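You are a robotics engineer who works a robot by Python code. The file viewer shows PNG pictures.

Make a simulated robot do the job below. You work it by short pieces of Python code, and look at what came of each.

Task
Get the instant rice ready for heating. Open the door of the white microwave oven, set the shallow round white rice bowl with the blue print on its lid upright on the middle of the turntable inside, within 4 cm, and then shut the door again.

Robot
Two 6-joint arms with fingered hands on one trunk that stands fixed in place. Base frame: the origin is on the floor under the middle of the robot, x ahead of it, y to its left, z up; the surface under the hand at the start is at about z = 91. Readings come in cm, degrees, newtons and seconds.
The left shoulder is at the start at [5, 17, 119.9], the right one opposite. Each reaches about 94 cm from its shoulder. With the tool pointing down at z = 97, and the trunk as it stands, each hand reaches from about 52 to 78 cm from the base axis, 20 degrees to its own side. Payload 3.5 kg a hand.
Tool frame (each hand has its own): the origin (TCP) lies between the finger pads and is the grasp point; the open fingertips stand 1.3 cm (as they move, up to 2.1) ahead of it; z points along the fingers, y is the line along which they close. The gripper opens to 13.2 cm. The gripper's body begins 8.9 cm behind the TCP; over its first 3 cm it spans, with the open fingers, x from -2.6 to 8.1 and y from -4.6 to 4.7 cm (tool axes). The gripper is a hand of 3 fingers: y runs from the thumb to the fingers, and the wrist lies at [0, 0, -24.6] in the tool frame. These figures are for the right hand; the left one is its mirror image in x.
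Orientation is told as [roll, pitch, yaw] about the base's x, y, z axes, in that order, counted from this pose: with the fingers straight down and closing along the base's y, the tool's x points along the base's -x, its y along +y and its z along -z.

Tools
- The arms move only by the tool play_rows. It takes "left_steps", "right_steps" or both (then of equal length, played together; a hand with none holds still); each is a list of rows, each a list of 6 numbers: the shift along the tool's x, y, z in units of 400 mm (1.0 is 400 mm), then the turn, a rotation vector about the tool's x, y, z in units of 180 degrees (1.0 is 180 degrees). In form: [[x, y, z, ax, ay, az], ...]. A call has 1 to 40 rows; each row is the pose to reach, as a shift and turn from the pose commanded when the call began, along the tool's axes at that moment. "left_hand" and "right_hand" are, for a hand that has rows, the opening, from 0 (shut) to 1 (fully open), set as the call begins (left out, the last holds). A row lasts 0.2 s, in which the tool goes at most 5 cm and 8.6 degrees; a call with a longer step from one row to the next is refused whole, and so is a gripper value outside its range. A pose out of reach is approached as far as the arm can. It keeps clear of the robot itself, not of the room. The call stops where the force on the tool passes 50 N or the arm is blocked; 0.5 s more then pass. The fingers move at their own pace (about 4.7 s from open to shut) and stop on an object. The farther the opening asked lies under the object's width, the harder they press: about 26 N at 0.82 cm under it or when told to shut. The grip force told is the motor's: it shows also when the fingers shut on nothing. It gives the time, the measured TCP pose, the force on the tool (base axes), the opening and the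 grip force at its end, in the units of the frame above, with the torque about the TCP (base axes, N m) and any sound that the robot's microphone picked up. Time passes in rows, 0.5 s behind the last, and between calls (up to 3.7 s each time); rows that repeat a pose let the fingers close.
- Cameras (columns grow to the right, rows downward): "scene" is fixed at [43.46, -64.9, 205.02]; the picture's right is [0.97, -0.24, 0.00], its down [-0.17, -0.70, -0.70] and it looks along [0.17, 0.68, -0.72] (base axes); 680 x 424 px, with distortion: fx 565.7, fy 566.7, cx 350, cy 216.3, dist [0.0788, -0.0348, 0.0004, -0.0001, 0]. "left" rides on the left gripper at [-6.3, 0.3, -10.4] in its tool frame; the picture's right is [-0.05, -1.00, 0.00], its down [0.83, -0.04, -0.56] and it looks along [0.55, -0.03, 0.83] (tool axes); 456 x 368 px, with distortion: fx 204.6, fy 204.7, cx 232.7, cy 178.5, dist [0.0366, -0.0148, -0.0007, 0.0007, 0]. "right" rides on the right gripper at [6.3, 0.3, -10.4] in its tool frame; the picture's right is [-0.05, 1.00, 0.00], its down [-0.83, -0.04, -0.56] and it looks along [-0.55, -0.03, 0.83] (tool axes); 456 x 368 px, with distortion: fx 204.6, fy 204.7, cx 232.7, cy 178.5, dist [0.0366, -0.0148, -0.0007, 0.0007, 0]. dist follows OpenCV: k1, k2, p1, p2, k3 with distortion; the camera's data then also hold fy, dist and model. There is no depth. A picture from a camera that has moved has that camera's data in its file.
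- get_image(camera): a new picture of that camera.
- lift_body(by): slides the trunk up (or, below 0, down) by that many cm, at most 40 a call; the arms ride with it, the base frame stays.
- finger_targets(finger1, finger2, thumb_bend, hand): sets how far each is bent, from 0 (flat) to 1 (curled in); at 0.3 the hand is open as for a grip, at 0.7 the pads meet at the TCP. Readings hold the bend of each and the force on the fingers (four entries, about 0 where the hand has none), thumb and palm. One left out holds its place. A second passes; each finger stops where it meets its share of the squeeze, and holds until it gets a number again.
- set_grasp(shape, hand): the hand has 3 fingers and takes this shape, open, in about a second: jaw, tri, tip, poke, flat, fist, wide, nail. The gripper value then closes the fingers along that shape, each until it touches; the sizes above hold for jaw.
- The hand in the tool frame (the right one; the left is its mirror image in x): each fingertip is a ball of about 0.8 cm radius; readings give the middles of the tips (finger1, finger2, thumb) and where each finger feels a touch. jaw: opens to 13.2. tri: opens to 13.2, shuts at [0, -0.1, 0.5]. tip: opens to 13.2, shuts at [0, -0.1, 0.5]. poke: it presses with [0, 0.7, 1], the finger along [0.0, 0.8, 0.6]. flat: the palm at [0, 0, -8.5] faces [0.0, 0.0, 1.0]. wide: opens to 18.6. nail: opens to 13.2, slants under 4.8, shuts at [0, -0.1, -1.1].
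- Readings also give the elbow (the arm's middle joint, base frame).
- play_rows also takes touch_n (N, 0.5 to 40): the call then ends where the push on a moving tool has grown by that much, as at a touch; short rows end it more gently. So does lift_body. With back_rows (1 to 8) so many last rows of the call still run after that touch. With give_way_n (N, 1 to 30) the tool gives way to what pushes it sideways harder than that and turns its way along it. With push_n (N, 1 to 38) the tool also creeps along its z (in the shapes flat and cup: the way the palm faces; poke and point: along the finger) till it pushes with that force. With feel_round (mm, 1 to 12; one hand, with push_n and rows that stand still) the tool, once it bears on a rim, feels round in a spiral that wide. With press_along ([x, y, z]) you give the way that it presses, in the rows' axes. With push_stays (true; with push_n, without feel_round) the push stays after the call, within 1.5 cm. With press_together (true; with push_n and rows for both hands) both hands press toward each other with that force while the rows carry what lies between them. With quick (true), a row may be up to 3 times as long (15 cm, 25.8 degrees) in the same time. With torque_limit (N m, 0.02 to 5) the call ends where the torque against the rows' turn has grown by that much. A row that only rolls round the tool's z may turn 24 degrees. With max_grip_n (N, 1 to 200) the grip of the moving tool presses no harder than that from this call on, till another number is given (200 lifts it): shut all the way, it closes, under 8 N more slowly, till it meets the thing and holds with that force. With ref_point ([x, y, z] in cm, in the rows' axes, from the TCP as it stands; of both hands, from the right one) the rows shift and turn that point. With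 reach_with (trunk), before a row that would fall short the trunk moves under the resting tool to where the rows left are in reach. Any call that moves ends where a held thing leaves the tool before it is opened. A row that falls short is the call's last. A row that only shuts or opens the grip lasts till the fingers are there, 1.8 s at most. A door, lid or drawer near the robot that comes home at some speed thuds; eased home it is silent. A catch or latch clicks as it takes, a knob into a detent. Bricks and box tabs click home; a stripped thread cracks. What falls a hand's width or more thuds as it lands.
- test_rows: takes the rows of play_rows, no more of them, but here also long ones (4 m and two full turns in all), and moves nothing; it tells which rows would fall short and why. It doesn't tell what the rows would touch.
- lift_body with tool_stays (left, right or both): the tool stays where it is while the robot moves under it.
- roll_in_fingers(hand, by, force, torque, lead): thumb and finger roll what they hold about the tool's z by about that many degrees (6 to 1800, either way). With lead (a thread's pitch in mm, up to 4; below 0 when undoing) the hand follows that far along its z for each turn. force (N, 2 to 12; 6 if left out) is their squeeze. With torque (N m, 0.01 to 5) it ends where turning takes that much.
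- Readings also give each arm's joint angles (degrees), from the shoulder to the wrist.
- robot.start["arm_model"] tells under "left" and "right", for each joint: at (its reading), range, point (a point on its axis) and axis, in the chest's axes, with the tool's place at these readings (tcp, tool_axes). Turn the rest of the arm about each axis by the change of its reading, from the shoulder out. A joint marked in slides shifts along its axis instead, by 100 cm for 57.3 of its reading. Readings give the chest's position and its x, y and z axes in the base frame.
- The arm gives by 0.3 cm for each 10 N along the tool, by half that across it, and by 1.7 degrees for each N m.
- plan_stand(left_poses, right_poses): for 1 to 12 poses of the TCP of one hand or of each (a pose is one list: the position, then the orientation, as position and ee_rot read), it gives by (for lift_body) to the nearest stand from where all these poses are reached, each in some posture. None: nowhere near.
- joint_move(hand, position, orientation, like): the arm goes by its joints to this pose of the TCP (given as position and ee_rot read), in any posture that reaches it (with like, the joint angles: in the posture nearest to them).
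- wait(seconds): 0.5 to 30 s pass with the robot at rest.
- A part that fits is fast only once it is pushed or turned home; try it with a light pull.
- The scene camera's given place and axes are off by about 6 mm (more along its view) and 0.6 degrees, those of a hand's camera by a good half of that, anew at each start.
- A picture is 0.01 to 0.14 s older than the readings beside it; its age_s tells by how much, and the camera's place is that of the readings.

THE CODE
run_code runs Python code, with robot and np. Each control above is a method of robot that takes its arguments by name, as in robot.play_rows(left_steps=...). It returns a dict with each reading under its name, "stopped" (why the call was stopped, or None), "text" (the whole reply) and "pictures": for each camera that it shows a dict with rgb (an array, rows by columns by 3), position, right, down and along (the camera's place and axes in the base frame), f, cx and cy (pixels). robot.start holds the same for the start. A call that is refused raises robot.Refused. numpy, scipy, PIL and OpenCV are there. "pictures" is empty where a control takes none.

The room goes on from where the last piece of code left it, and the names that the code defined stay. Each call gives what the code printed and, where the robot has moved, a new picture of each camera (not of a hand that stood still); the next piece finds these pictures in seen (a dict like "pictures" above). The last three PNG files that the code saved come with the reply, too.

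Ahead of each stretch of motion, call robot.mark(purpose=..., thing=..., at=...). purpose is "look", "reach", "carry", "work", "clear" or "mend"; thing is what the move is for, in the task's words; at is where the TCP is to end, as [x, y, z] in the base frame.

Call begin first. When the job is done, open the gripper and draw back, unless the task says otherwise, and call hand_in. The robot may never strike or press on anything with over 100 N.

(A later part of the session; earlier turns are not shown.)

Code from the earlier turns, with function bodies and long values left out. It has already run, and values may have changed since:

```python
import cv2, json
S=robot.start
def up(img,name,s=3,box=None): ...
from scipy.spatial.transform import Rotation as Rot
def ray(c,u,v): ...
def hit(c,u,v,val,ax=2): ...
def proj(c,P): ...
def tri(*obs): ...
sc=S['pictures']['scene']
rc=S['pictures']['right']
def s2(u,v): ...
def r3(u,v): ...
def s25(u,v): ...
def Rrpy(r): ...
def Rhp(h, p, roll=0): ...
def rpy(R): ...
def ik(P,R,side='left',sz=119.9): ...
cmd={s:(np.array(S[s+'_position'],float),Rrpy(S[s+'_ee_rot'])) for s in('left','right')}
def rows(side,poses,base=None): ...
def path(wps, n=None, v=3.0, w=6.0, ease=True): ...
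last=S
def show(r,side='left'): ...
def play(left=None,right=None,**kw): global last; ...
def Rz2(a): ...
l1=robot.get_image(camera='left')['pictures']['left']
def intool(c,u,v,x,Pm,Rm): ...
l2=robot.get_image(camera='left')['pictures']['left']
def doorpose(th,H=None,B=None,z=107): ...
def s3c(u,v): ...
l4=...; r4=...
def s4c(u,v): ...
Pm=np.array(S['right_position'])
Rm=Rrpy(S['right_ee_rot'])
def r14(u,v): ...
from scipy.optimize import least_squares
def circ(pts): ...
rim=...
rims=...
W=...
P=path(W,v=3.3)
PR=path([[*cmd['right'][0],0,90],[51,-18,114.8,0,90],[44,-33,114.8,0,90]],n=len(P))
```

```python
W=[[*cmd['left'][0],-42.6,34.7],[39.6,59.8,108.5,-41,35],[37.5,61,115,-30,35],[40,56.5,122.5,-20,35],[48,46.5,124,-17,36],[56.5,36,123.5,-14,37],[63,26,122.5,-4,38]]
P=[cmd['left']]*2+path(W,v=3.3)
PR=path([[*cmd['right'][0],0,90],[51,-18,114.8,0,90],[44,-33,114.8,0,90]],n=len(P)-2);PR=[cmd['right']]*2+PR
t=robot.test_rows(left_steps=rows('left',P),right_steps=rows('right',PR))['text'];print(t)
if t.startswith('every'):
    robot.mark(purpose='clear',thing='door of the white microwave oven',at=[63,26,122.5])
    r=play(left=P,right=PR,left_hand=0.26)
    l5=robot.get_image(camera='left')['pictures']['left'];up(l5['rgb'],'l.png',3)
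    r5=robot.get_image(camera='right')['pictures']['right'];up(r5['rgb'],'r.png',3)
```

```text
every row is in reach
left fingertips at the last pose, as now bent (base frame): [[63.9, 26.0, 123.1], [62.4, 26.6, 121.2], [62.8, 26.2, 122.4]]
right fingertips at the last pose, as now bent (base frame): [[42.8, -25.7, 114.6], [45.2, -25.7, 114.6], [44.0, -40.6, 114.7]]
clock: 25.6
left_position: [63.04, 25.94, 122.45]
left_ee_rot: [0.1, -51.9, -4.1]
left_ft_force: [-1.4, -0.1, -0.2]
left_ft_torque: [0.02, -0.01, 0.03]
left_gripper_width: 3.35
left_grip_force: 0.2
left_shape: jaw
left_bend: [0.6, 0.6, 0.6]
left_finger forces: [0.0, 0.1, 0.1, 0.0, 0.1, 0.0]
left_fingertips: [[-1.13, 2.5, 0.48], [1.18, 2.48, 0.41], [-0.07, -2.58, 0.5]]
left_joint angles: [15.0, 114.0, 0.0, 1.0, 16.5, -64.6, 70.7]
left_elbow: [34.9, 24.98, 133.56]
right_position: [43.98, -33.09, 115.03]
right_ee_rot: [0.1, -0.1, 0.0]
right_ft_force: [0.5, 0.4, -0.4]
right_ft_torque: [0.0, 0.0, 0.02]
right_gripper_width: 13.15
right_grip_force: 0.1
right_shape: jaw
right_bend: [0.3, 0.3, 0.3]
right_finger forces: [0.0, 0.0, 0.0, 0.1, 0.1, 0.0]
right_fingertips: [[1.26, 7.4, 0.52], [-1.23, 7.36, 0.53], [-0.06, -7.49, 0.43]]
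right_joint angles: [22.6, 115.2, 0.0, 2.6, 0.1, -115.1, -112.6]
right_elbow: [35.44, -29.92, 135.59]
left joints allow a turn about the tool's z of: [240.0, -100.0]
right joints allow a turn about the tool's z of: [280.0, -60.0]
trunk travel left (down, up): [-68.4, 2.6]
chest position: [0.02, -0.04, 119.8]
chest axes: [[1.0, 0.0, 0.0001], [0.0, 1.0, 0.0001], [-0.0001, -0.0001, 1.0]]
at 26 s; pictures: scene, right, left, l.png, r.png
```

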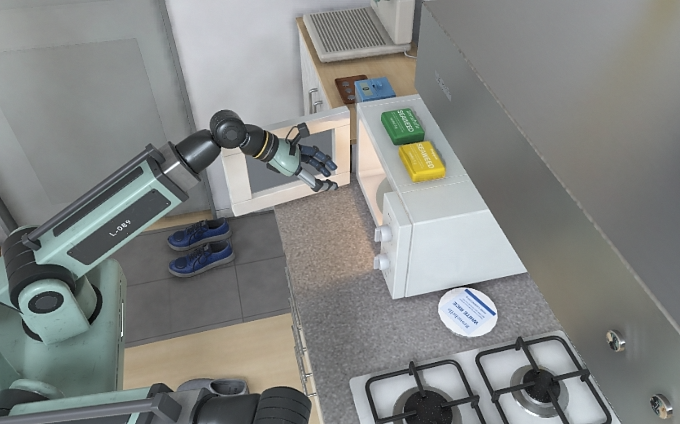

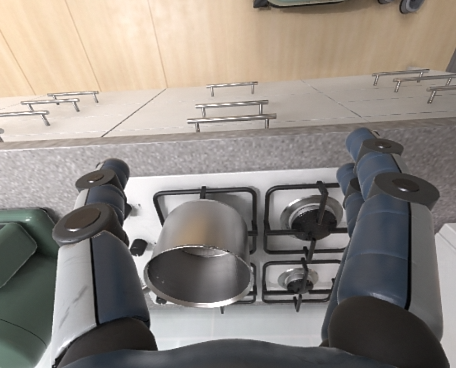

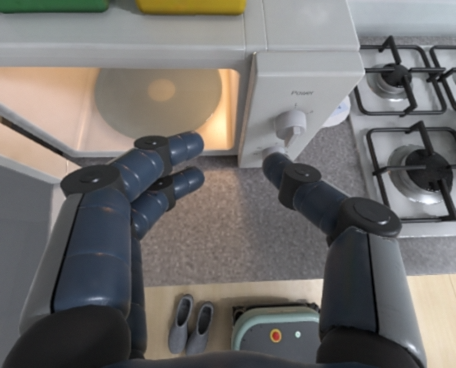

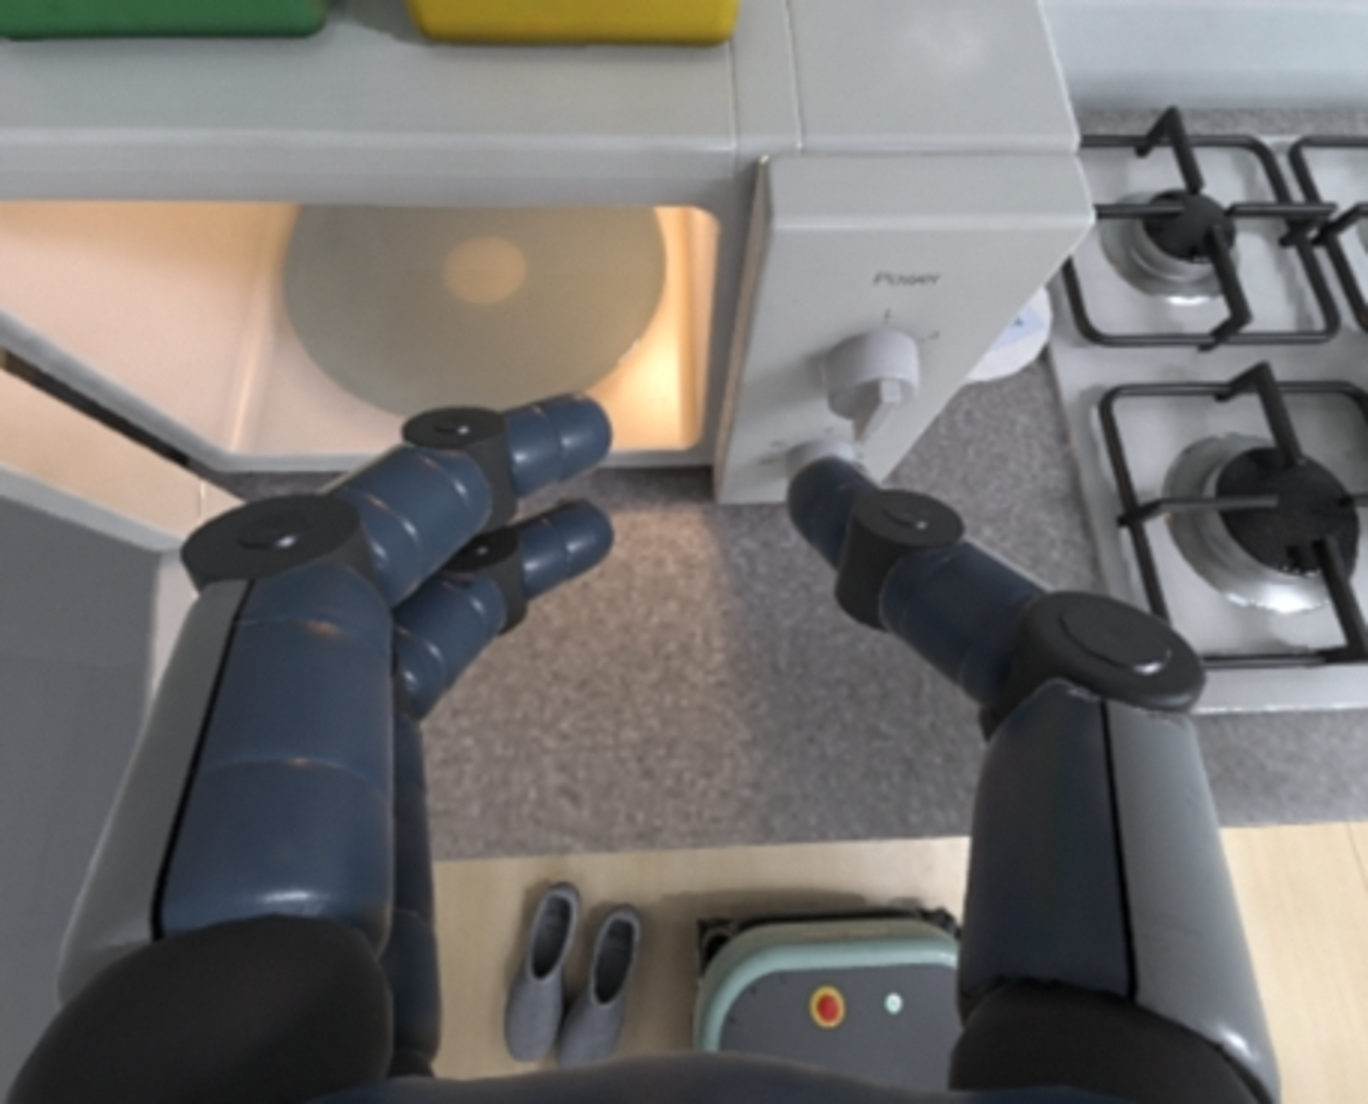

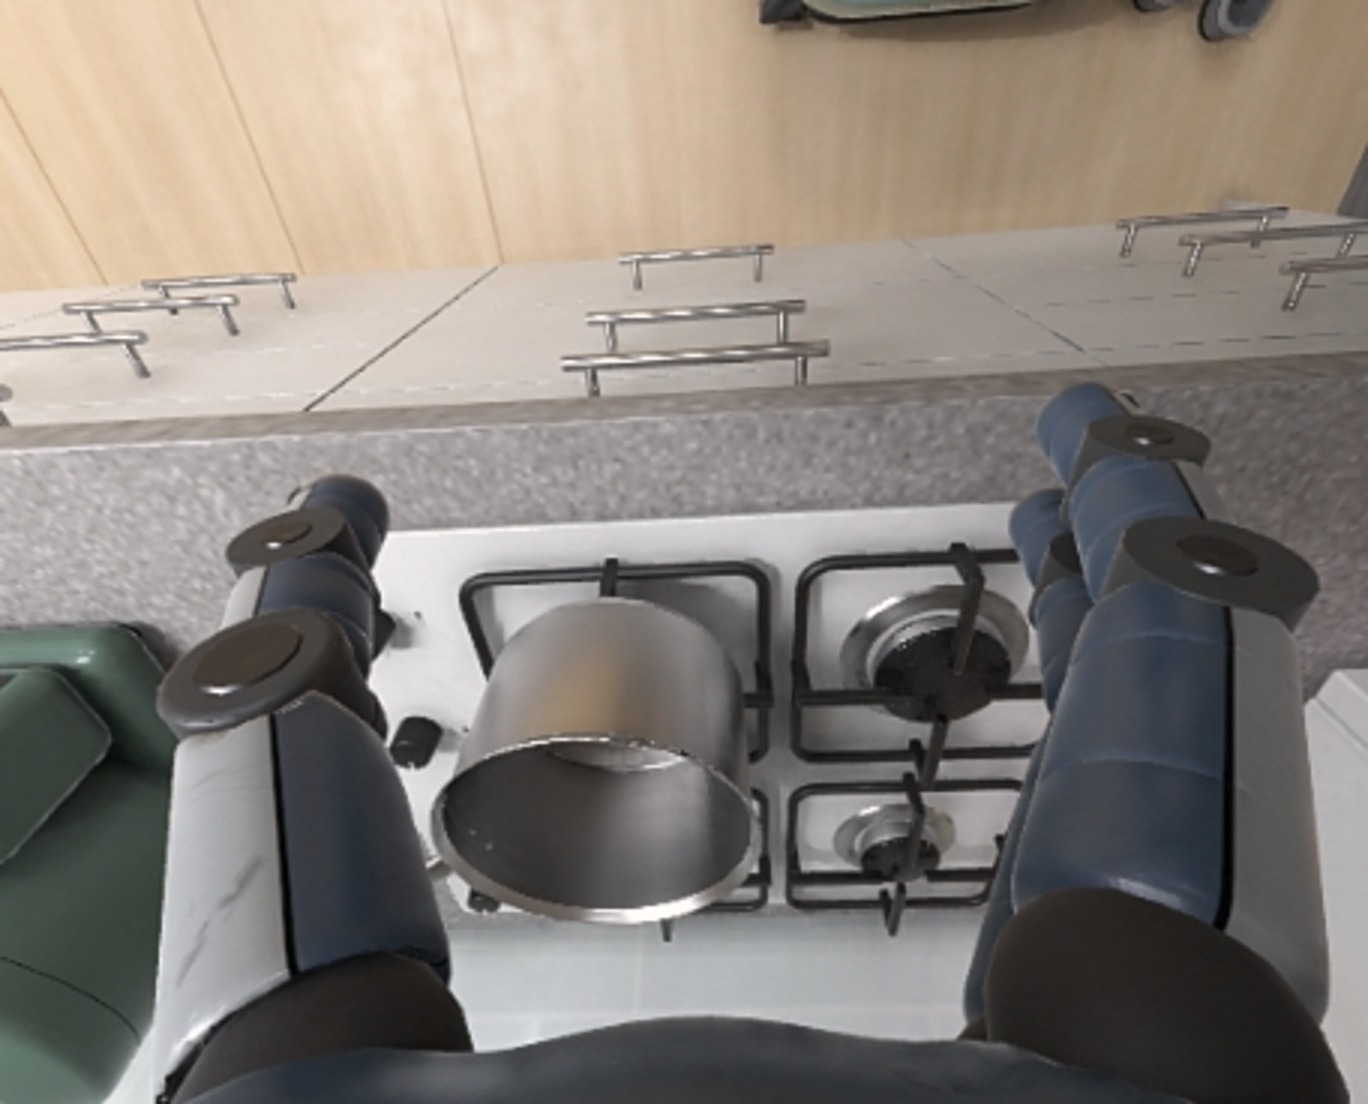

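```python
tt=[(300,208),(283,270),(295,335),(340,388),(400,415),(600,383),(645,330),(666,265),(657,212)]
for z in (94.5,95,95.5,96):
    print(z,hit(l5,*r3(485,271),z),circ([hit(l5,*r3(*p),z) for p in tt]))
print('top front',hit(l5,*r3(1090,215),118.1),hit(l5,*r3(772,222),118.1),hit(l5,*r3(735,148),118.1),hit(l5,*r3(0,137),118.1))
print(tri((l5,*r3(1090,215)),(sc,*s2(397,782))))
for p in [(718,207),(400,205),(0,202),(698,449),(228,455),(0,310)]: print(p,hit(l5,*r3(*p),77.0,0),hit(l5,*r3(*p),94.0),hit(l5,*r3(*p),114.6))
print(hit(l5,*r3(718,502),92.3),hit(l5,*r3(650,466),92.3),hit(l5,*r3(700,850),91))
```

```text
94.5 [93.23 40.08 94.5 ] (array([94.6 , 40.6 , 14.38]), np.float64(0.15534743639735815))
95 [92.79 39.9  95.  ] (array([94.14, 40.43, 14.19]), np.float64(0.15336596404874392))
95.5 [92.35 39.73 95.5 ] (array([93.69, 40.25, 14.01]), np.float64(0.1513844916894591))
96 [91.91 39.56 96.  ] (array([93.23, 40.07, 13.83]), np.float64(0.14940301930444555))
top front [ 74.53  12.65 118.1 ] [ 74.35  23.1  118.1 ] [ 77.41  24.12 118.1 ] [ 77.53  47.26 118.1 ]
(array([ 74.06,  12.48, 117.79]), [0.58, 0.58])
(718, 207) [ 77.    24.57 116.13] [100.01  21.9   94.  ] [ 78.59  24.38 114.6 ]
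(400, 205) [ 77.    35.79 116.11] [99.96 47.23 94.  ] [ 78.57  36.57 114.6 ]
(0, 202) [ 77.    49.01 116.1 ] [99.94 77.03 94.  ] [ 78.56  50.91 114.6 ]
(698, 449) [77.   24.52 96.6 ] [78.28 24.37 94.  ] [ 68.14  25.58 114.6 ]
(228, 455) [77.   54.28 96.7 ] [78.33 56.29 94.  ] [ 68.16  40.93 114.6 ]
(0, 310) [ 77.    54.35 110.55] [90.06 74.12 94.  ] [ 73.8   49.51 114.6 ]
[74.86 22.99 92.3 ] [77.81 27.86 92.3 ] [52.14 25.15 91.  ]
at 26 s; pictures: none, as the robot has not moved
```

```python
W=[[63,26,110.5,-4,38],[63.5,16,109.5,14,37],[68,4,106,25,33],[79,-1,100.5,24,30]]
P=path(W,v=3.2);I=np.array([[*p[0],*ik(*p,sz=107.9)] for p in P]);print(I)
assert I[:,3].min()>42.2
robot.mark(purpose='reach',thing='shallow round white rice bowl',at=[89,3.2,93.4])
r=robot.set_grasp(shape='wide',hand='left');print(r['left_fingertips'],r['left_position'])
lw=robot.get_image(camera='left')['pictures']['left']
r=robot.lift_body(by=-12);print(r['text'])
for s in cmd: cmd[s]=(cmd[s][0]+[0,0,-12],cmd[s][1])
assert np.linalg.norm(cmd['left'][0]-r['left_position'])<0.6
t=robot.test_rows(left_steps=rows('left',P))['text'];print(t)
if t.startswith('every'):
    r=play(left=P,left_hand=0.81)
    l6=robot.get_image(camera='left')['pictures']['left'];up(l6['rgb'],'l.png',3)
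```

```text
[[ 63.    25.48 110.48  43.52  13.67  24.06  63.97 -14.47  43.62  26.45 125.64]
 [ 63.03  23.91 110.4   42.97   9.88  24.24  62.8   -8.41  43.6   23.78 125.54]
 [ 63.12  21.35 110.19  42.51   3.59  24.1   61.84   1.7   43.73  19.49 125.26]
 [ 63.31  18.34 109.83  42.62  -3.47  23.32  62.12  12.74  44.07  14.69 124.77]
 [ 63.56  15.4  109.41  43.26  -9.57  22.13  63.32  21.6   44.51  10.4  124.2 ]
 [ 64.15  12.32 108.81  44.5  -15.24  20.31  64.75  29.53  45.27   6.09 123.34]
 [ 65.12   9.23 108.03  46.35 -20.18  17.98  66.23  36.44  46.38   1.85 122.21]
 [ 66.37   6.43 107.12  48.49 -23.85  15.58  67.29  41.64  47.71  -1.83 120.92]
 [ 67.78   4.25 106.15  50.43 -26.02  13.42  67.3   44.87  49.08  -4.46 119.61]
 [ 69.47   2.66 105.11  52.21 -26.96  11.48  66.18  46.66  50.61  -6.14 118.29]
 [ 71.69   1.22 103.94  54.42 -27.37   9.46  64.68  48.19  52.67  -7.62 116.85]
 [ 74.37   0.05 102.64  56.92 -27.26   7.47  62.8   49.44  55.17  -8.79 115.3 ]
 [ 76.87  -0.66 101.48  59.13 -26.77   5.86  60.89  50.26  57.52  -9.43 113.94]
 [ 78.46  -0.94 100.75  60.47 -26.31   4.93  59.59  50.64  59.01  -9.64 113.1 ]
 [ 79.    -1.   100.5   60.92 -26.13   4.63  59.13  50.74  59.51  -9.68 112.81]]
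[[-1.16, 9.95, -1.01], [1.18, 10.05, -1.08], [-0.03, -9.62, -1.08]] [63.03, 25.92, 122.47]
clock: 28.6
left_position: [62.97, 25.89, 110.41]
left_ee_rot: [0.1, -51.9, -4.0]
left_ft_force: [-0.3, -0.3, 0.1]
left_ft_torque: [-0.01, -0.01, 0.03]
left_gripper_width: 18.4
left_grip_force: 0.2
left_shape: wide
left_bend: [0.03, 0.04, 0.0]
left_finger forces: [0.1, 0.0, 0.0, 0.1, 0.0, 0.1]
left_fingertips: [[-1.17, 10.16, -1.23], [1.2, 10.1, -1.24], [0.03, -10.08, -1.47]]
left_joint angles: [15.0, 114.0, 0.0, 1.0, 16.6, -64.6, 70.7]
left_elbow: [34.7, 25.09, 121.69]
right_position: [43.82, -33.21, 103.11]
right_ee_rot: [0.1, -0.1, 0.0]
right_ft_force: [-0.3, -0.6, 0.0]
right_ft_torque: [0.0, 0.01, 0.03]
right_gripper_width: 13.15
right_grip_force: 0.0
right_shape: jaw
right_bend: [0.3, 0.3, 0.3]
right_finger forces: [0.0, 0.0, 0.0, 0.1, 0.0, 0.1]
right_fingertips: [[1.26, 7.4, 0.52], [-1.23, 7.36, 0.53], [-0.06, -7.49, 0.43]]
right_joint angles: [22.6, 115.2, 0.0, 2.6, 0.0, -115.1, -112.6]
right_elbow: [35.63, -29.58, 123.49]
trunk travel left (down, up): [-56.4, 14.6]
chest position: [0.09, -0.05, 107.9]
chest axes: [[1.0, 0.0, 0.0001], [0.0, 1.0, 0.0001], [-0.0001, -0.0001, 1.0]]
every row is in reach
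left fingertips at the last pose, as now bent (base frame): [[74.4, 8.1, 101.9], [73.4, 7.6, 99.9], [81.9, -10.7, 101.0]]
clock: 32.2
left_position: [79.17, -0.93, 100.27]
left_ee_rot: [0.3, -59.9, 23.7]
left_ft_force: [0.3, 0.0, -0.2]
left_ft_torque: [0.02, 0.04, 0.04]
left_gripper_width: 14.99
left_grip_force: 0.0
left_shape: wide
left_bend: [0.22, 0.21, 0.14]
left_finger forces: [0.1, 0.0, 0.0, 0.0, 0.0, 0.0]
left_fingertips: [[-1.24, 8.31, -0.04], [1.24, 8.31, 0.08], [-0.04, -8.5, -0.21]]
left_joint angles: [-26.0, 94.5, 0.0, 10.9, -50.7, -59.1, 152.9]
left_elbow: [50.52, -5.2, 111.74]
right_position: [43.98, -33.32, 103.03]
right_ee_rot: [0.1, -0.1, 0.0]
right_ft_force: [0.6, -0.7, 0.4]
right_ft_torque: [-0.02, -0.01, 0.01]
right_gripper_width: 13.15
right_grip_force: 0.0
right_shape: jaw
right_bend: [0.3, 0.3, 0.3]
right_finger forces: [0.1, 0.1, 0.1, 0.0, 0.0, 0.0]
right_fingertips: [[1.26, 7.4, 0.52], [-1.23, 7.36, 0.53], [-0.06, -7.49, 0.43]]
right_joint angles: [22.6, 115.1, 0.0, 2.6, 0.0, -115.0, -112.6]
right_elbow: [35.63, -29.58, 123.49]
left joints allow a turn about the tool's z of: [320.0, -20.0]
trunk travel left (down, up): [-56.4, 14.6]
chest position: [0.11, -0.09, 107.92]
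chest axes: [[1.0, 0.0, -0.0001], [0.0, 1.0, 0.0005], [0.0001, -0.0005, 1.0]]
at 32 s; pictures: scene, right, left, l.png
```

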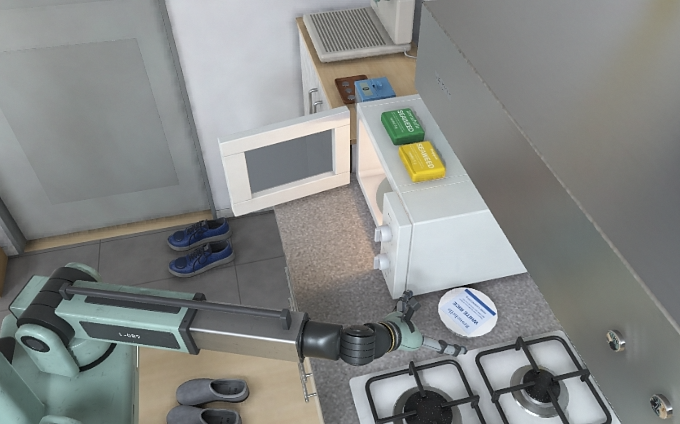

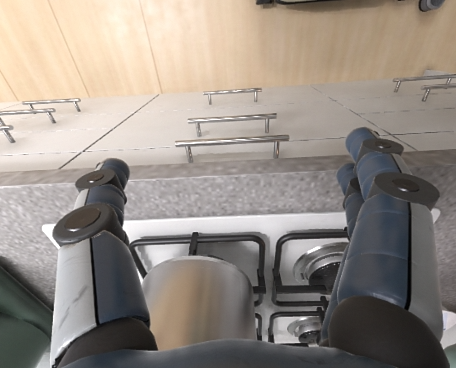

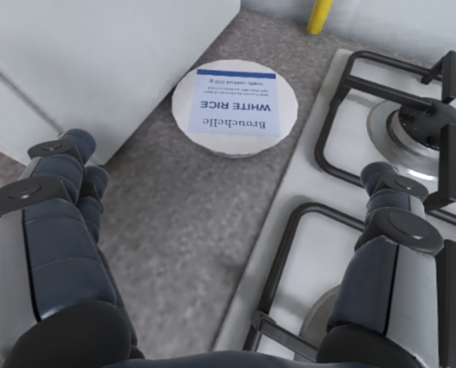

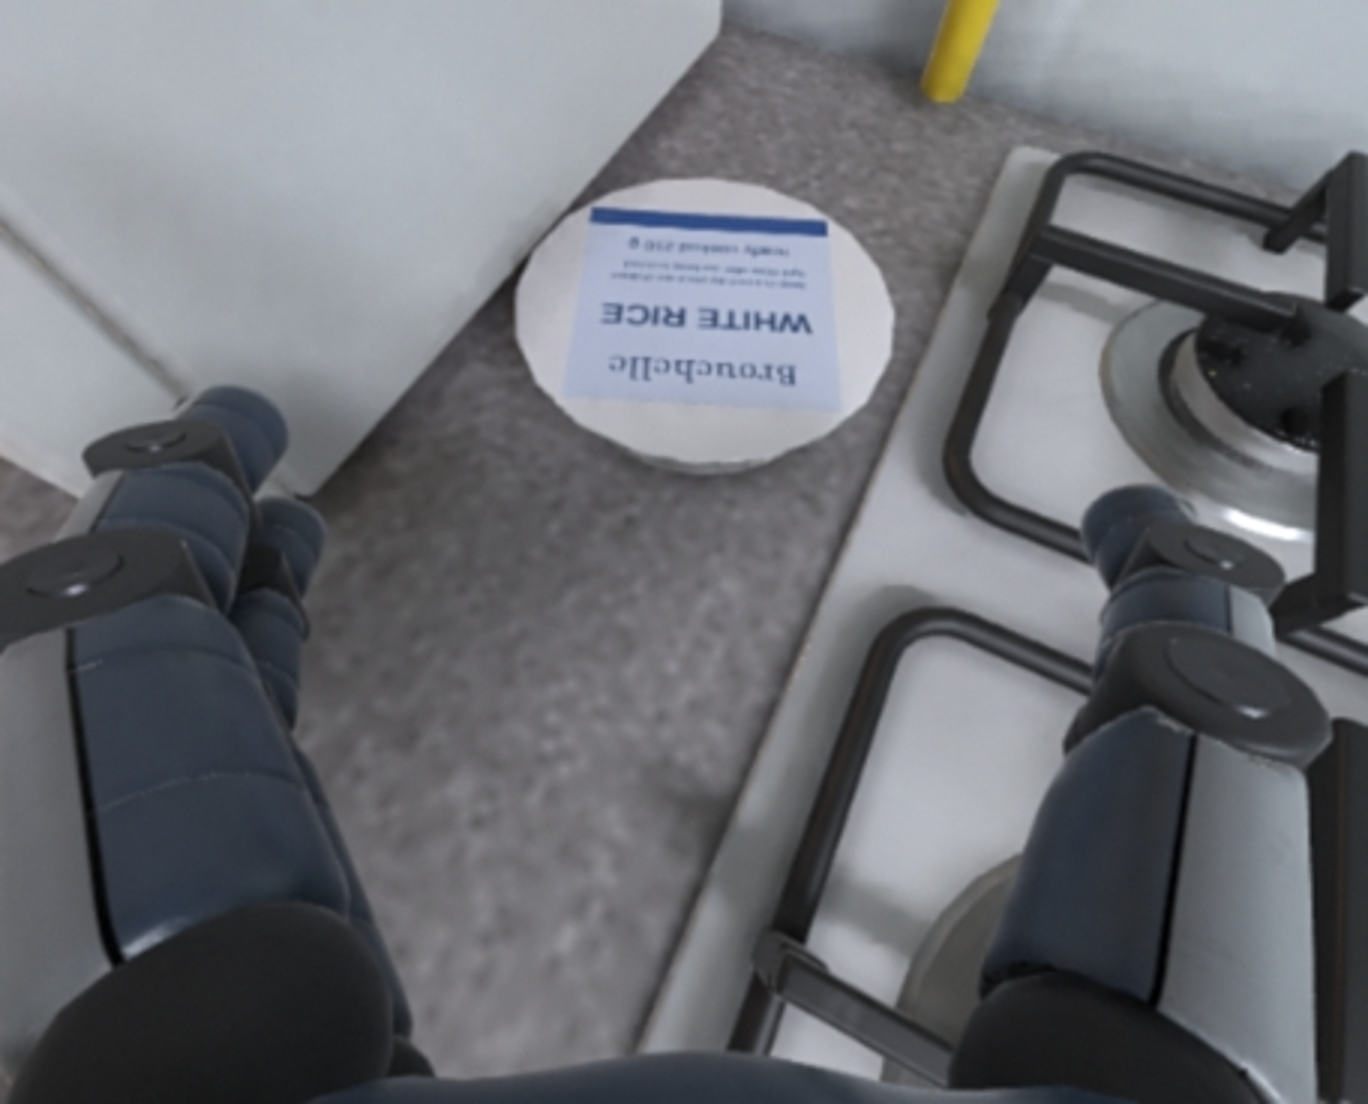

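```python
s6=robot.get_image(camera='scene')['pictures']['scene']
up(s6['rgb'],'s2.png',8,(330,270,510,380))
up(l6['rgb'],'l.png',8,(150,40,330,180))
views=dict(sc=(sc,0),rc=(rc,1),r4=(r4,1),r5=(r5,1),l1=(l1,2),l2=(l2,2),l5=(l5,2),l6=(l6,2))
pts=dict(
 mwb=[('sc',s2(366,1145)),('rc',r3(928,587)),('l1',r3(880,392)),('r5',r3(1335,671))],
 mwt=[('sc',s2(397,782)),('l5',r3(1090,215))],
 mwt2=[('sc',s2(322,617)),('l5',r3(772,222))],
 mwbb=[('rc',r3(876,868)),('l6',r3(720,35))],
 seamb=[('l1',r3(697,440)),('l5',r3(718,502))],
 b1=[('sc',s2(733,1094)),('r4',r14(1050,597)),('l6',r3(592,208))],
 b2=[('sc',s2(881,1218)),('r4',r14(565,735)),('l6',r3(827,221))],
 b3=[('sc',s2(745,1324)),('r4',r14(350,438)),('l6',r3(843,412))],
 b4=[('sc',s2(600,1197)),('r4',r14(870,278)),('l6',r3(562,398))],
 bar=[('sc',s2(216,648)),('l1',r3(657,120)),('l2',r3(692,268))],
 post=[('sc',s2(292,667)),('l1',r3(618,97)),('l2',r3(637,168))],
 k0=[('l2',r3(950,391)),('l1',r3(840,266))],
 hob=[('sc',s25(877,946)),('rc',r3(658,379)),('l1',r3(1268,555))],
 g1=[('sc',s25(922,948)),('rc',r3(627,448)),('l1',r3(1285,478))],
 g2=[('sc',s25(1140,908)),('rc',r3(652,680)),('l1',r3(1108,222)),('l5',r3(1110,394)),('l6',r3(912,625))],
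 g3=[('sc',s25(1196,886)),('rc',r3(667,726)),('l1',r3(1068,160)),('l5',r3(1092,334)),('l6',r3(962,485))],
 g4=[('sc',s25(1405,848)),('rc',r3(680,857)),('l6',r3(1070,163))],
 pipe=[('rc',r3(753,870)),('l6',r3(941,90))],
)
def adj(c,q):
    Rc=np.array([c['right'],c['down'],c['along']]).T;Rn=Rc@Rot.from_rotvec(np.radians(q[3:])).as_matrix()
    d=dict(c);d['position']=np.array(c['position'])+Rc@q[:3];d['right'],d['down'],d['along']=Rn.T;return d
def tip(pos,rot,t): return np.array(pos)+Rrpy(rot)@np.array(t)
known=[('l1',r3(542,430),tip([62.63,27.57,111.7],[-.1,-54.8,-18.8],[-1.18,3.12,.52]),2.5),
('l1',r3(858,498),tip([62.63,27.57,111.7],[-.1,-54.8,-18.8],[0,-3.22,.4]),2.5),
('sc',s25(817,873),tip(S['right_position'],S['right_ee_rot'],[0,-7.5,.43]),1),
('sc',s25(530,450),tip(S['left_position'],S['left_ee_rot'],[0,-7.5,.43]),1)]
names=list(pts)
X0=np.array([tri(*[(views[v][0],*uv) for v,uv in pts[n]])[0] for n in names])
sig=np.array([[.6,.6,1,.6,.6,.6],[.3,.3,.4,.35,.35,.35],[.3,.3,.4,.35,.35,.35]])
def res(x):
    q=x[:18].reshape(3,6);X=x[18:].reshape(-1,3);C={k:adj(c,q[i]) for k,(c,i) in views.items()};o=[(q/sig).ravel()]
    for n,p in zip(names,X):
        for v,uv in pts[n]: o.append((proj(C[v],p)[0]-uv)/(0.6 if v=='sc' else 0.8 if v!='l2' else 2))
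    for v,uv,p,s in known: o.append((proj(C[v],p)[0]-uv)/s)
    D=dict(zip(names,X));o.append([(D[b][2]-D['b1'][2])/.05 for b in('b2','b3','b4')]+[(D['mwb'][2]-D['mwbb'][2])/.2,*((D['mwb'][:2]-D['mwt'][:2])/.1)])
    return np.concatenate(o)
sol=least_squares(res,np.r_[np.zeros(18),X0.ravel()],loss='soft_l1')
Q=sol.x[:18].reshape(3,6);print(Q,np.sqrt(np.mean(sol.fun**2)))
for n,p in zip(names,sol.x[18:].reshape(-1,3)): print(n,p)
```

```text
[[ 0.31 -0.24  1.43  0.16  0.26  0.56]
 [ 0.1   0.11 -0.03 -0.06 -0.26  0.24]
 [ 0.   -0.04  0.12 -0.71 -0.15 -0.04]] 0.7415798847982912
mwb [74.43 12.35 92.37]
mwt [ 74.46  12.57 117.68]
mwt2 [ 74.38  23.11 117.65]
mwbb [109.17  11.84  92.33]
seamb [74.65 23.12 91.53]
b1 [91.66  9.29 94.67]
b2 [95.36  1.04 94.67]
b3 [87.13 -2.62 94.67]
b4 [83.46  5.68 94.67]
bar [ 70.29  26.24 113.76]
post [ 74.11  26.24 111.65]
k0 [ 74.45  17.67 103.4 ]
hob [59.22 -4.72 91.7 ]
g1 [62.68 -6.69 93.18]
g2 [82.26 -7.35 92.47]
g3 [87.61 -7.14 92.8 ]
g4 [107.99  -7.32  92.  ]
pipe [109.53  -0.15  92.63]
at 32 s; pictures: s2.png, l.png
```

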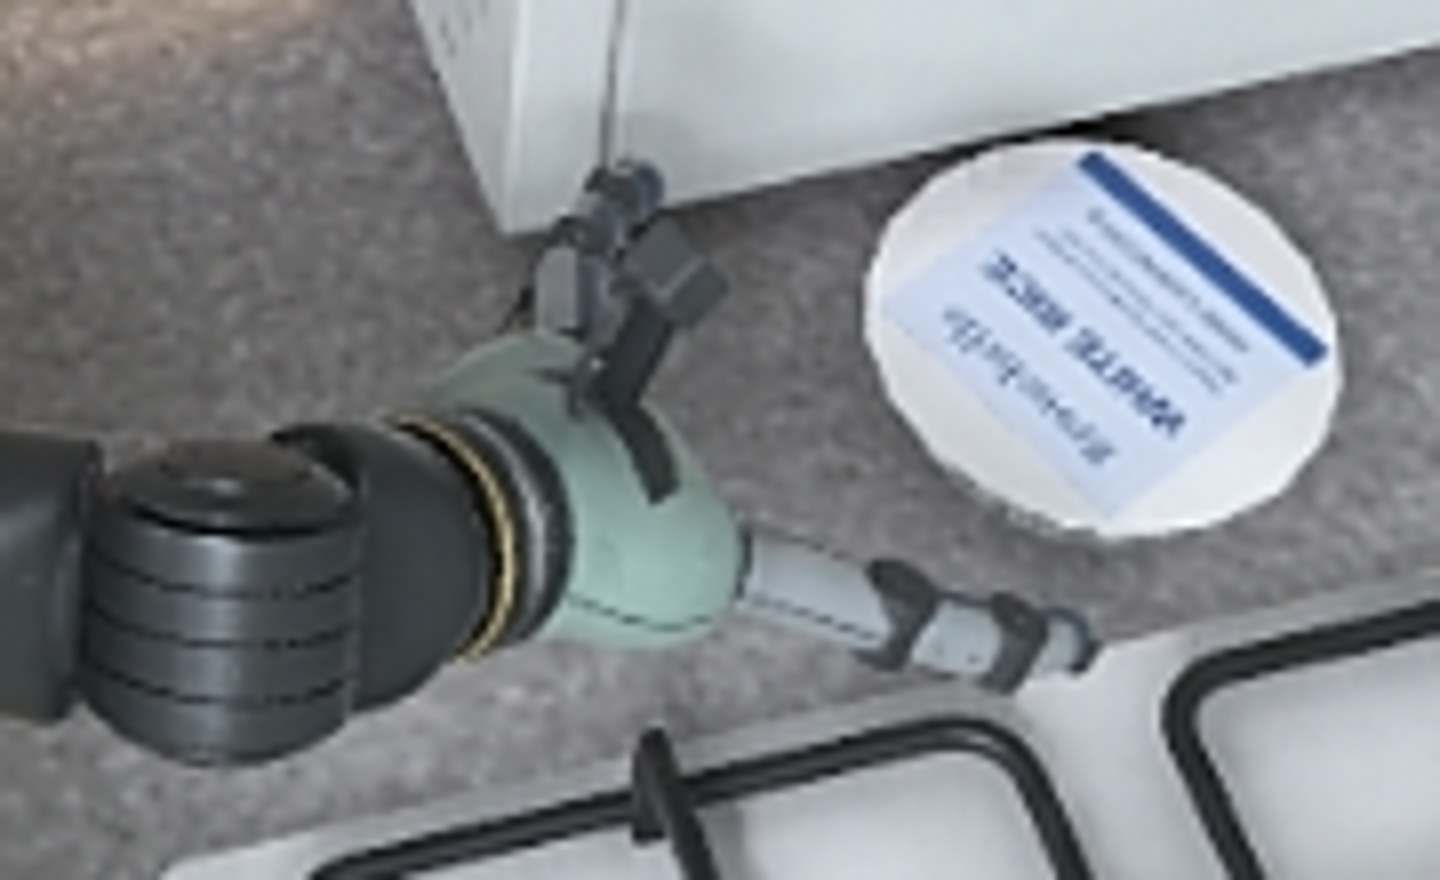

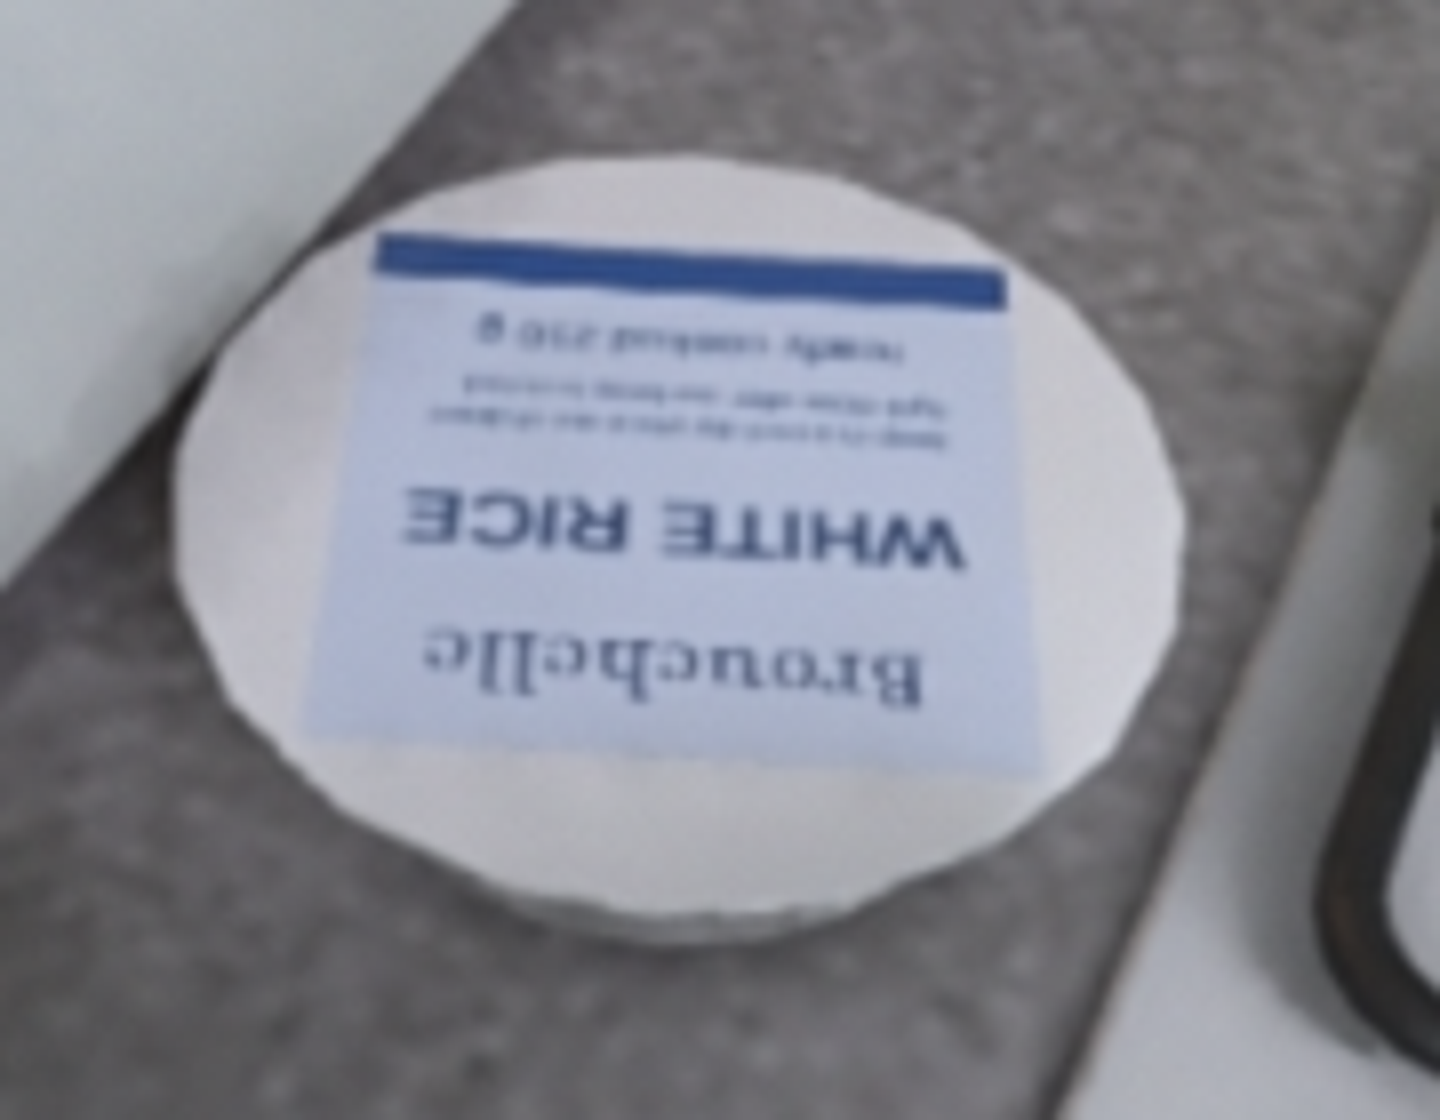

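```python
L6=adj(l6,Q[2]);L5=adj(l5,Q[2]);L1=adj(l1,Q[2]);SC=adj(sc,Q[0]);RC=adj(rc,Q[1]);R5=adj(r5,Q[1])
def l8(u,v): return (150+(u+.5)/8-.5,40+(v+.5)/8-.5)
rim6=[(172,470),(215,355),(310,250),(440,185),(560,157),(700,155),(845,178),(965,232),(1065,300),(1145,400),(1185,520),(1175,630),(1115,750),(990,845),(845,905),(660,915),(490,885),(345,815),(235,705),(178,590)]
print(circ([hit(L6,*l8(*p),94.65) for p in rim6]))
print('bottom',[hit(L6,*l8(*p),91) for p in [(690,948),(560,930),(820,922)]])
print('mw side',[hit(L6,*r3(*p),92.2) for p in [(312,493),(450,340),(640,120)]])
print('hob',[hit(L6,*r3(*p),91.3) for p in [(645,1040),(850,530),(1008,152)]])
print('grate',[hit(L6,*r3(*p),92.8) for p in [(800,920),(885,660),(960,440),(1010,305)]])
print('edge',[hit(L5,*r3(700,850),z) for z in(90.5,91)],[hit(R5,*r3(700,412),z) for z in(90.5,91)],hit(RC,*r3(700,222),91))
from scipy.ndimage import map_coordinates, gaussian_filter
def ortho(c,xs,ys,z):
    X,Y=np.meshgrid(xs,ys);uv=proj(c,np.c_[X.ravel(),Y.ravel(),np.full(X.size,z)])
    g=map_coordinates(c['rgb'].astype(float).mean(2),[uv[:,1],uv[:,0]],order=1).reshape(X.shape);return g
def ncc(a,b):
    a=gaussian_filter(a,1)-gaussian_filter(a,8);b=gaussian_filter(b,1)-gaussian_filter(b,8)
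    m=cv2.matchTemplate(a.astype('f4'),b[10:-10,10:-10].astype('f4'),cv2.TM_CCOEFF_NORMED);i=np.unravel_index(m.argmax(),m.shape);return round(float(m.max()),2),(i[1]-10)*.1,(i[0]-10)*.1
xs=np.arange(72,82,.1);ys=np.arange(-3.5,7,.1)
for z in(90.4,90.7,91,91.3): print(z,ncc(ortho(L6,xs,ys,z),ortho(RC,xs,ys,z)),ncc(ortho(L6,xs,ys,z),ortho(SC,xs,ys,z)))
for z in (95.5,96):
    print(z,hit(L5,*r3(485,271),z),circ([hit(L5,*r3(*p),z) for p in tt]),[hit(SC,*s4c(*p),z) for p in [(1030,538),(990,685)]])
for p in [(718,207),(400,205),(698,449),(228,455)]: print(p,hit(L5,*r3(*p),77.4,0))
```

```text
(array([89.37,  3.4 ,  6.69]), np.float64(0.08565367326153606))
bottom [array([85.1 ,  1.03, 91.  ]), array([84.53,  2.8 , 91.  ]), array([86.33, -0.44, 91.  ])]
mw side [array([77.73, 12.3 , 92.2 ]), array([85.33, 12.22, 92.2 ]), array([100.85,  12.21,  92.2 ])]
hob [array([69.34, -4.62, 91.3 ]), array([85.16, -4.51, 91.3 ]), array([108.8 ,  -4.44,  91.3 ])]
grate [array([73.41, -6.9 , 92.8 ]), array([80.65, -6.8 , 92.8 ]), array([89.43, -6.71, 92.8 ]), array([96.68, -6.75, 92.8 ])]
edge [array([51.61, 25.24, 90.5 ]), array([51.69, 25.26, 91.  ])] [array([ 52.03, -33.52,  90.5 ]), array([ 51.83, -33.51,  91.  ])] [51.66 -1.99 91.  ]
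90.4 (0.9, np.float64(-0.2), np.float64(0.2)) (0.91, np.float64(0.2), np.float64(-0.30000000000000004))
90.7 (0.92, np.float64(0.0), np.float64(0.2)) (0.94, np.float64(0.2), np.float64(-0.1))
91 (0.92, np.float64(0.2), np.float64(0.1)) (0.95, np.float64(0.30000000000000004), np.float64(0.0))
91.3 (0.93, np.float64(0.4), np.float64(0.1)) (0.94, np.float64(0.30000000000000004), np.float64(0.1))
95.5 [91.53 39.7  95.5 ] (array([92.88, 40.22, 13.83]), np.float64(0.13173673033037048)) [array([84.52, 51.56, 95.5 ]), array([78.85, 40.64, 95.5 ])]
96 [91.11 39.53 96.  ] (array([92.43, 40.04, 13.65]), np.float64(0.1300078694762572)) [array([84.33, 51.03, 96.  ]), array([78.69, 40.16, 96.  ])]
(718, 207) [ 77.4   24.56 115.27]
(400, 205) [ 77.4   36.13 115.27]
(698, 449) [77.4  24.55 94.64]
(228, 455) [77.4  55.65 94.77]
at 32 s; pictures: none, as the robot has not moved
```

```python
l0=S['pictures']['left']
up(np.concatenate([l0['rgb'][110:368],l6['rgb'][110:368]],0),'a.png',3)
up(lw['rgb'],'b.png',3)
```

```text
at 32 s; pictures: a.png, b.png
```

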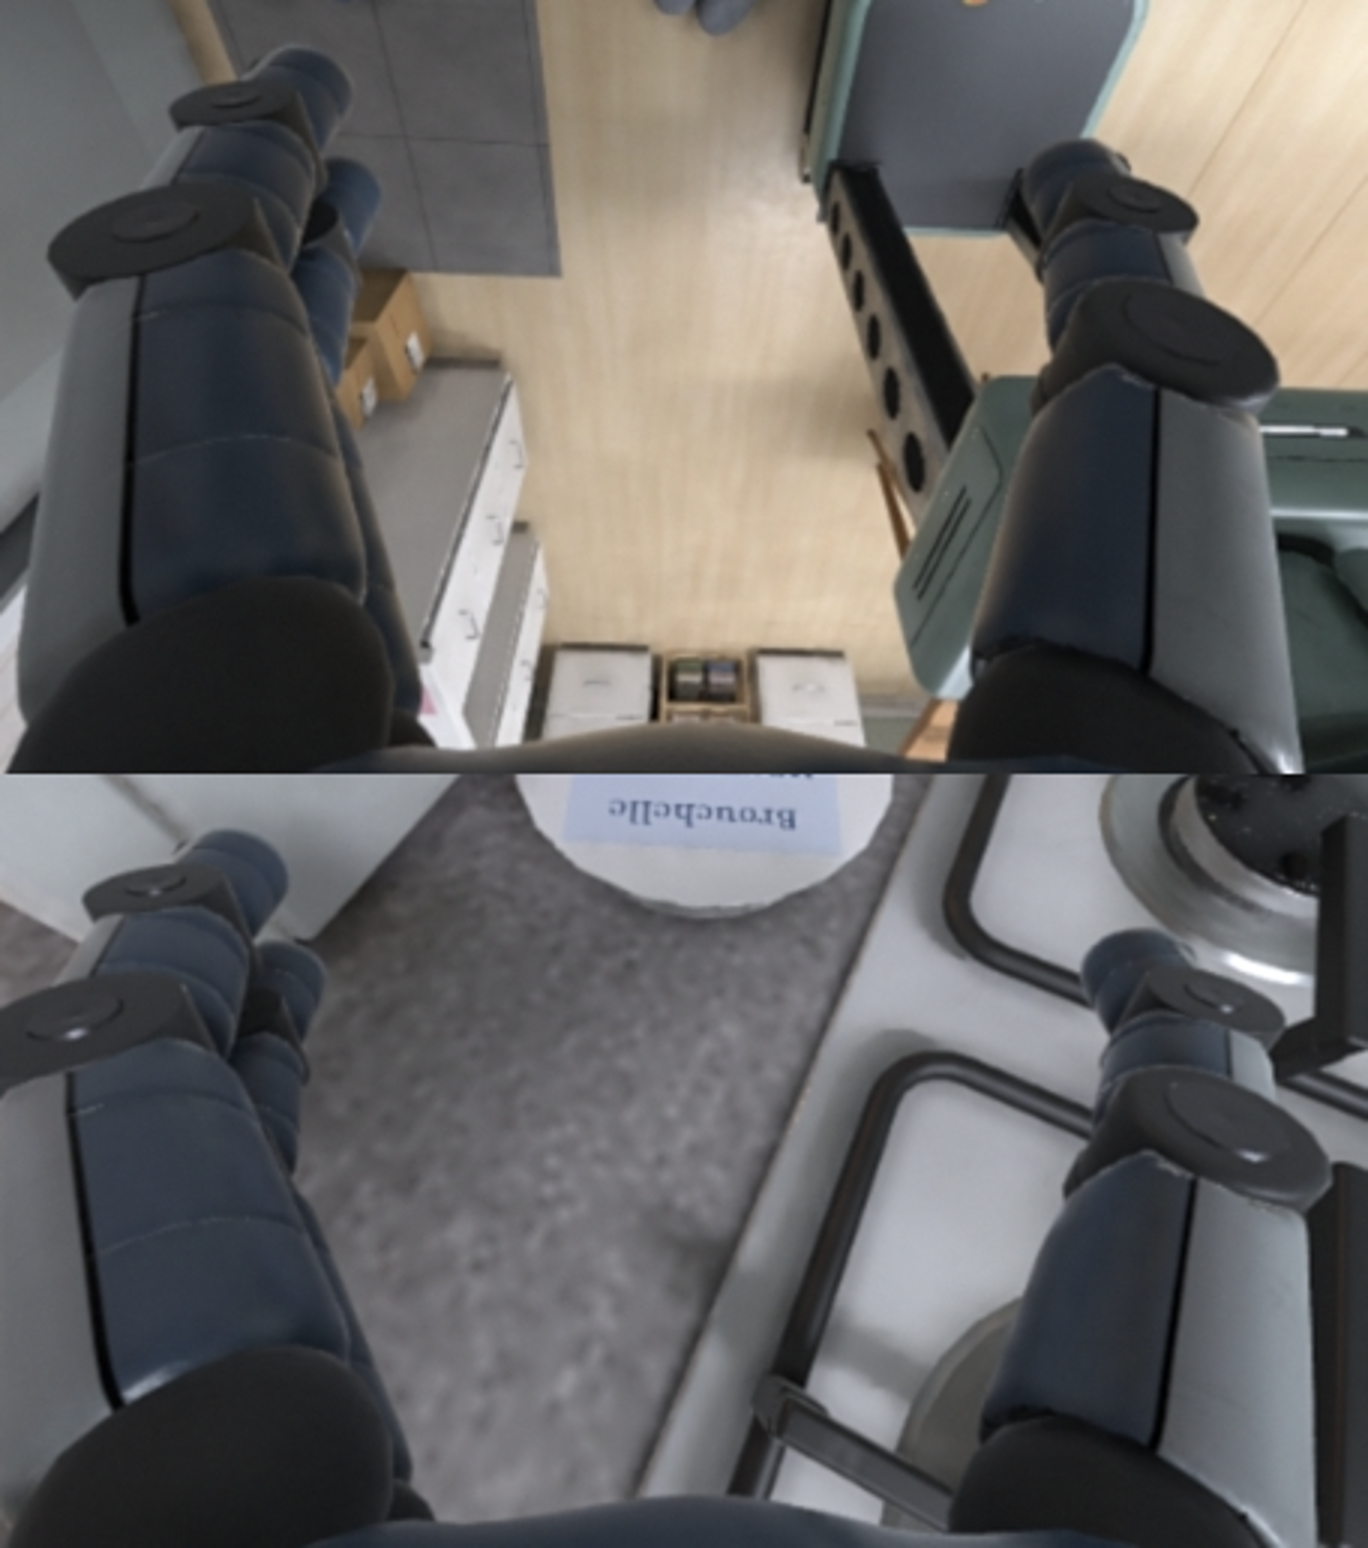

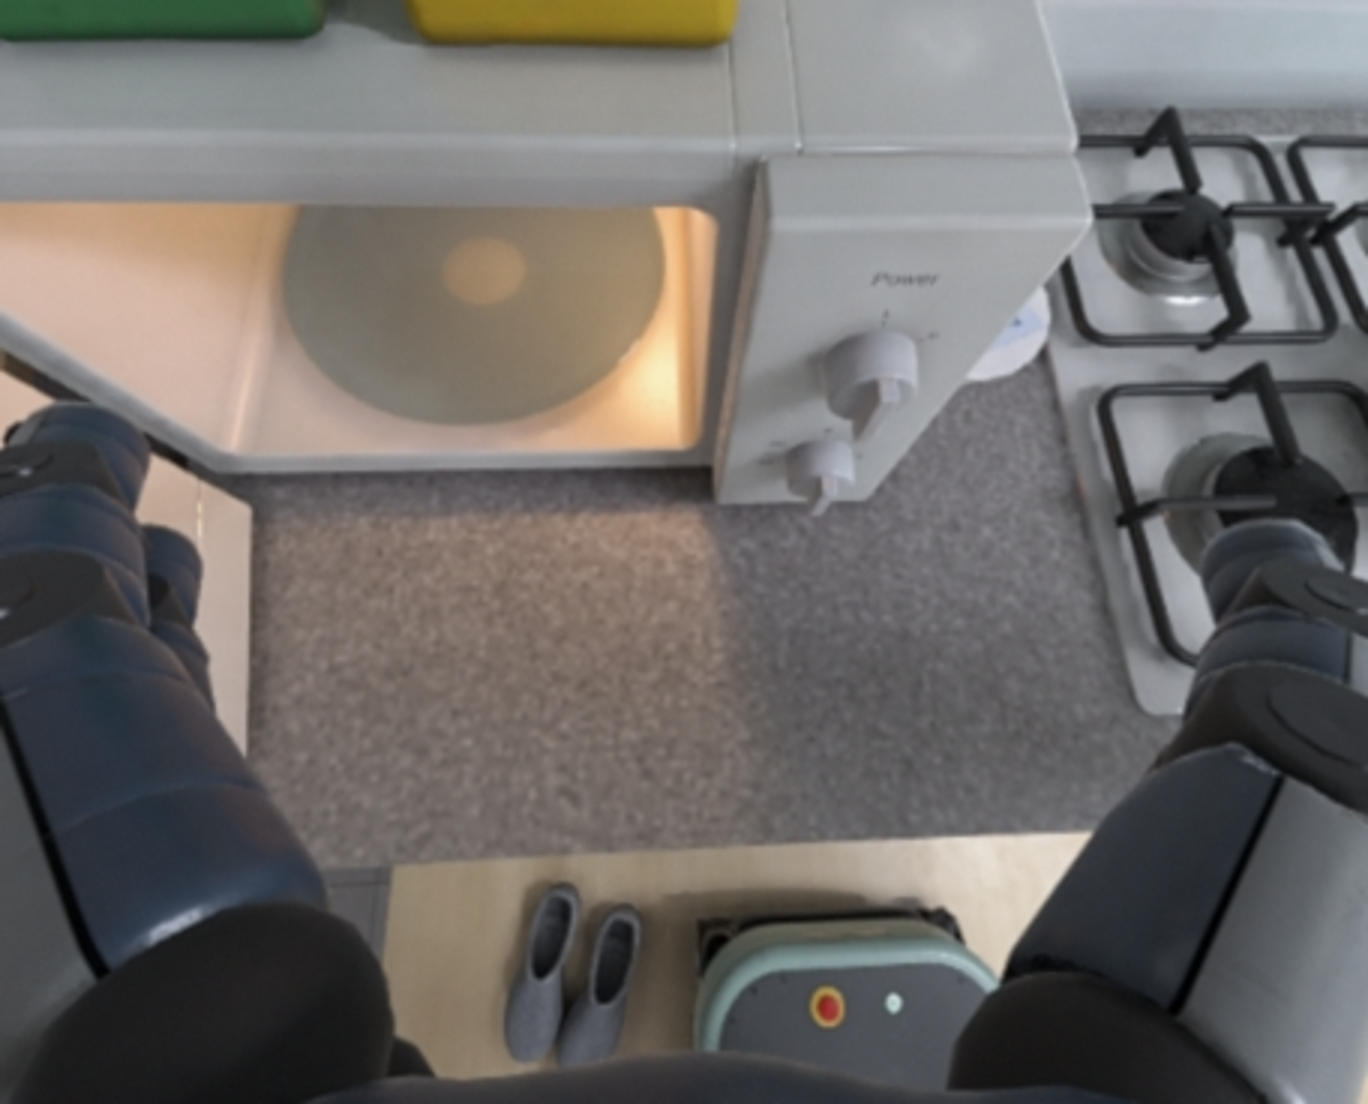

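```python
L0=adj(l0,Q[2]);Pm0=np.array(S['left_position']);Rm0=Rrpy(S['left_ee_rot'])
Pm6=np.array(last['left_position']);Rm6=Rrpy(last['left_ee_rot'])
for n,p,q,x in [('ftip',(298,95),(232,880),-1.2),('fdip',(233,101),(152,886),-2.1),('fpip',(157,222),(75,1020),-2.25),('ttip',(1075,185),(1135,978),0),('tdip',(1138,198),(1215,995),-.92),('tpip',(1190,325),(1230,1122),-1.1)]:
    print(n,intool(L0,*r3(p[0],p[1]+330),x,Pm0,Rm0),intool(L6,*r3(q[0],q[1]-774+330),x,Pm6,Rm6))
```

```text
ftip [-1.2   7.24  0.  ] [-1.2   7.97 -0.58]
fdip [-2.1   6.71 -2.14] [-2.1   7.45 -2.62]
fpip [-2.25  5.55 -5.16] [-2.25  5.94 -5.64]
ttip [ 0.   -7.33  0.16] [-0.   -8.35 -0.5 ]
tdip [-0.92 -7.05 -1.7 ] [-0.92 -8.1  -2.34]
tpip [-1.1  -5.76 -4.8 ] [-1.1  -6.17 -5.23]
at 32 s; pictures: none, as the robot has not moved
```

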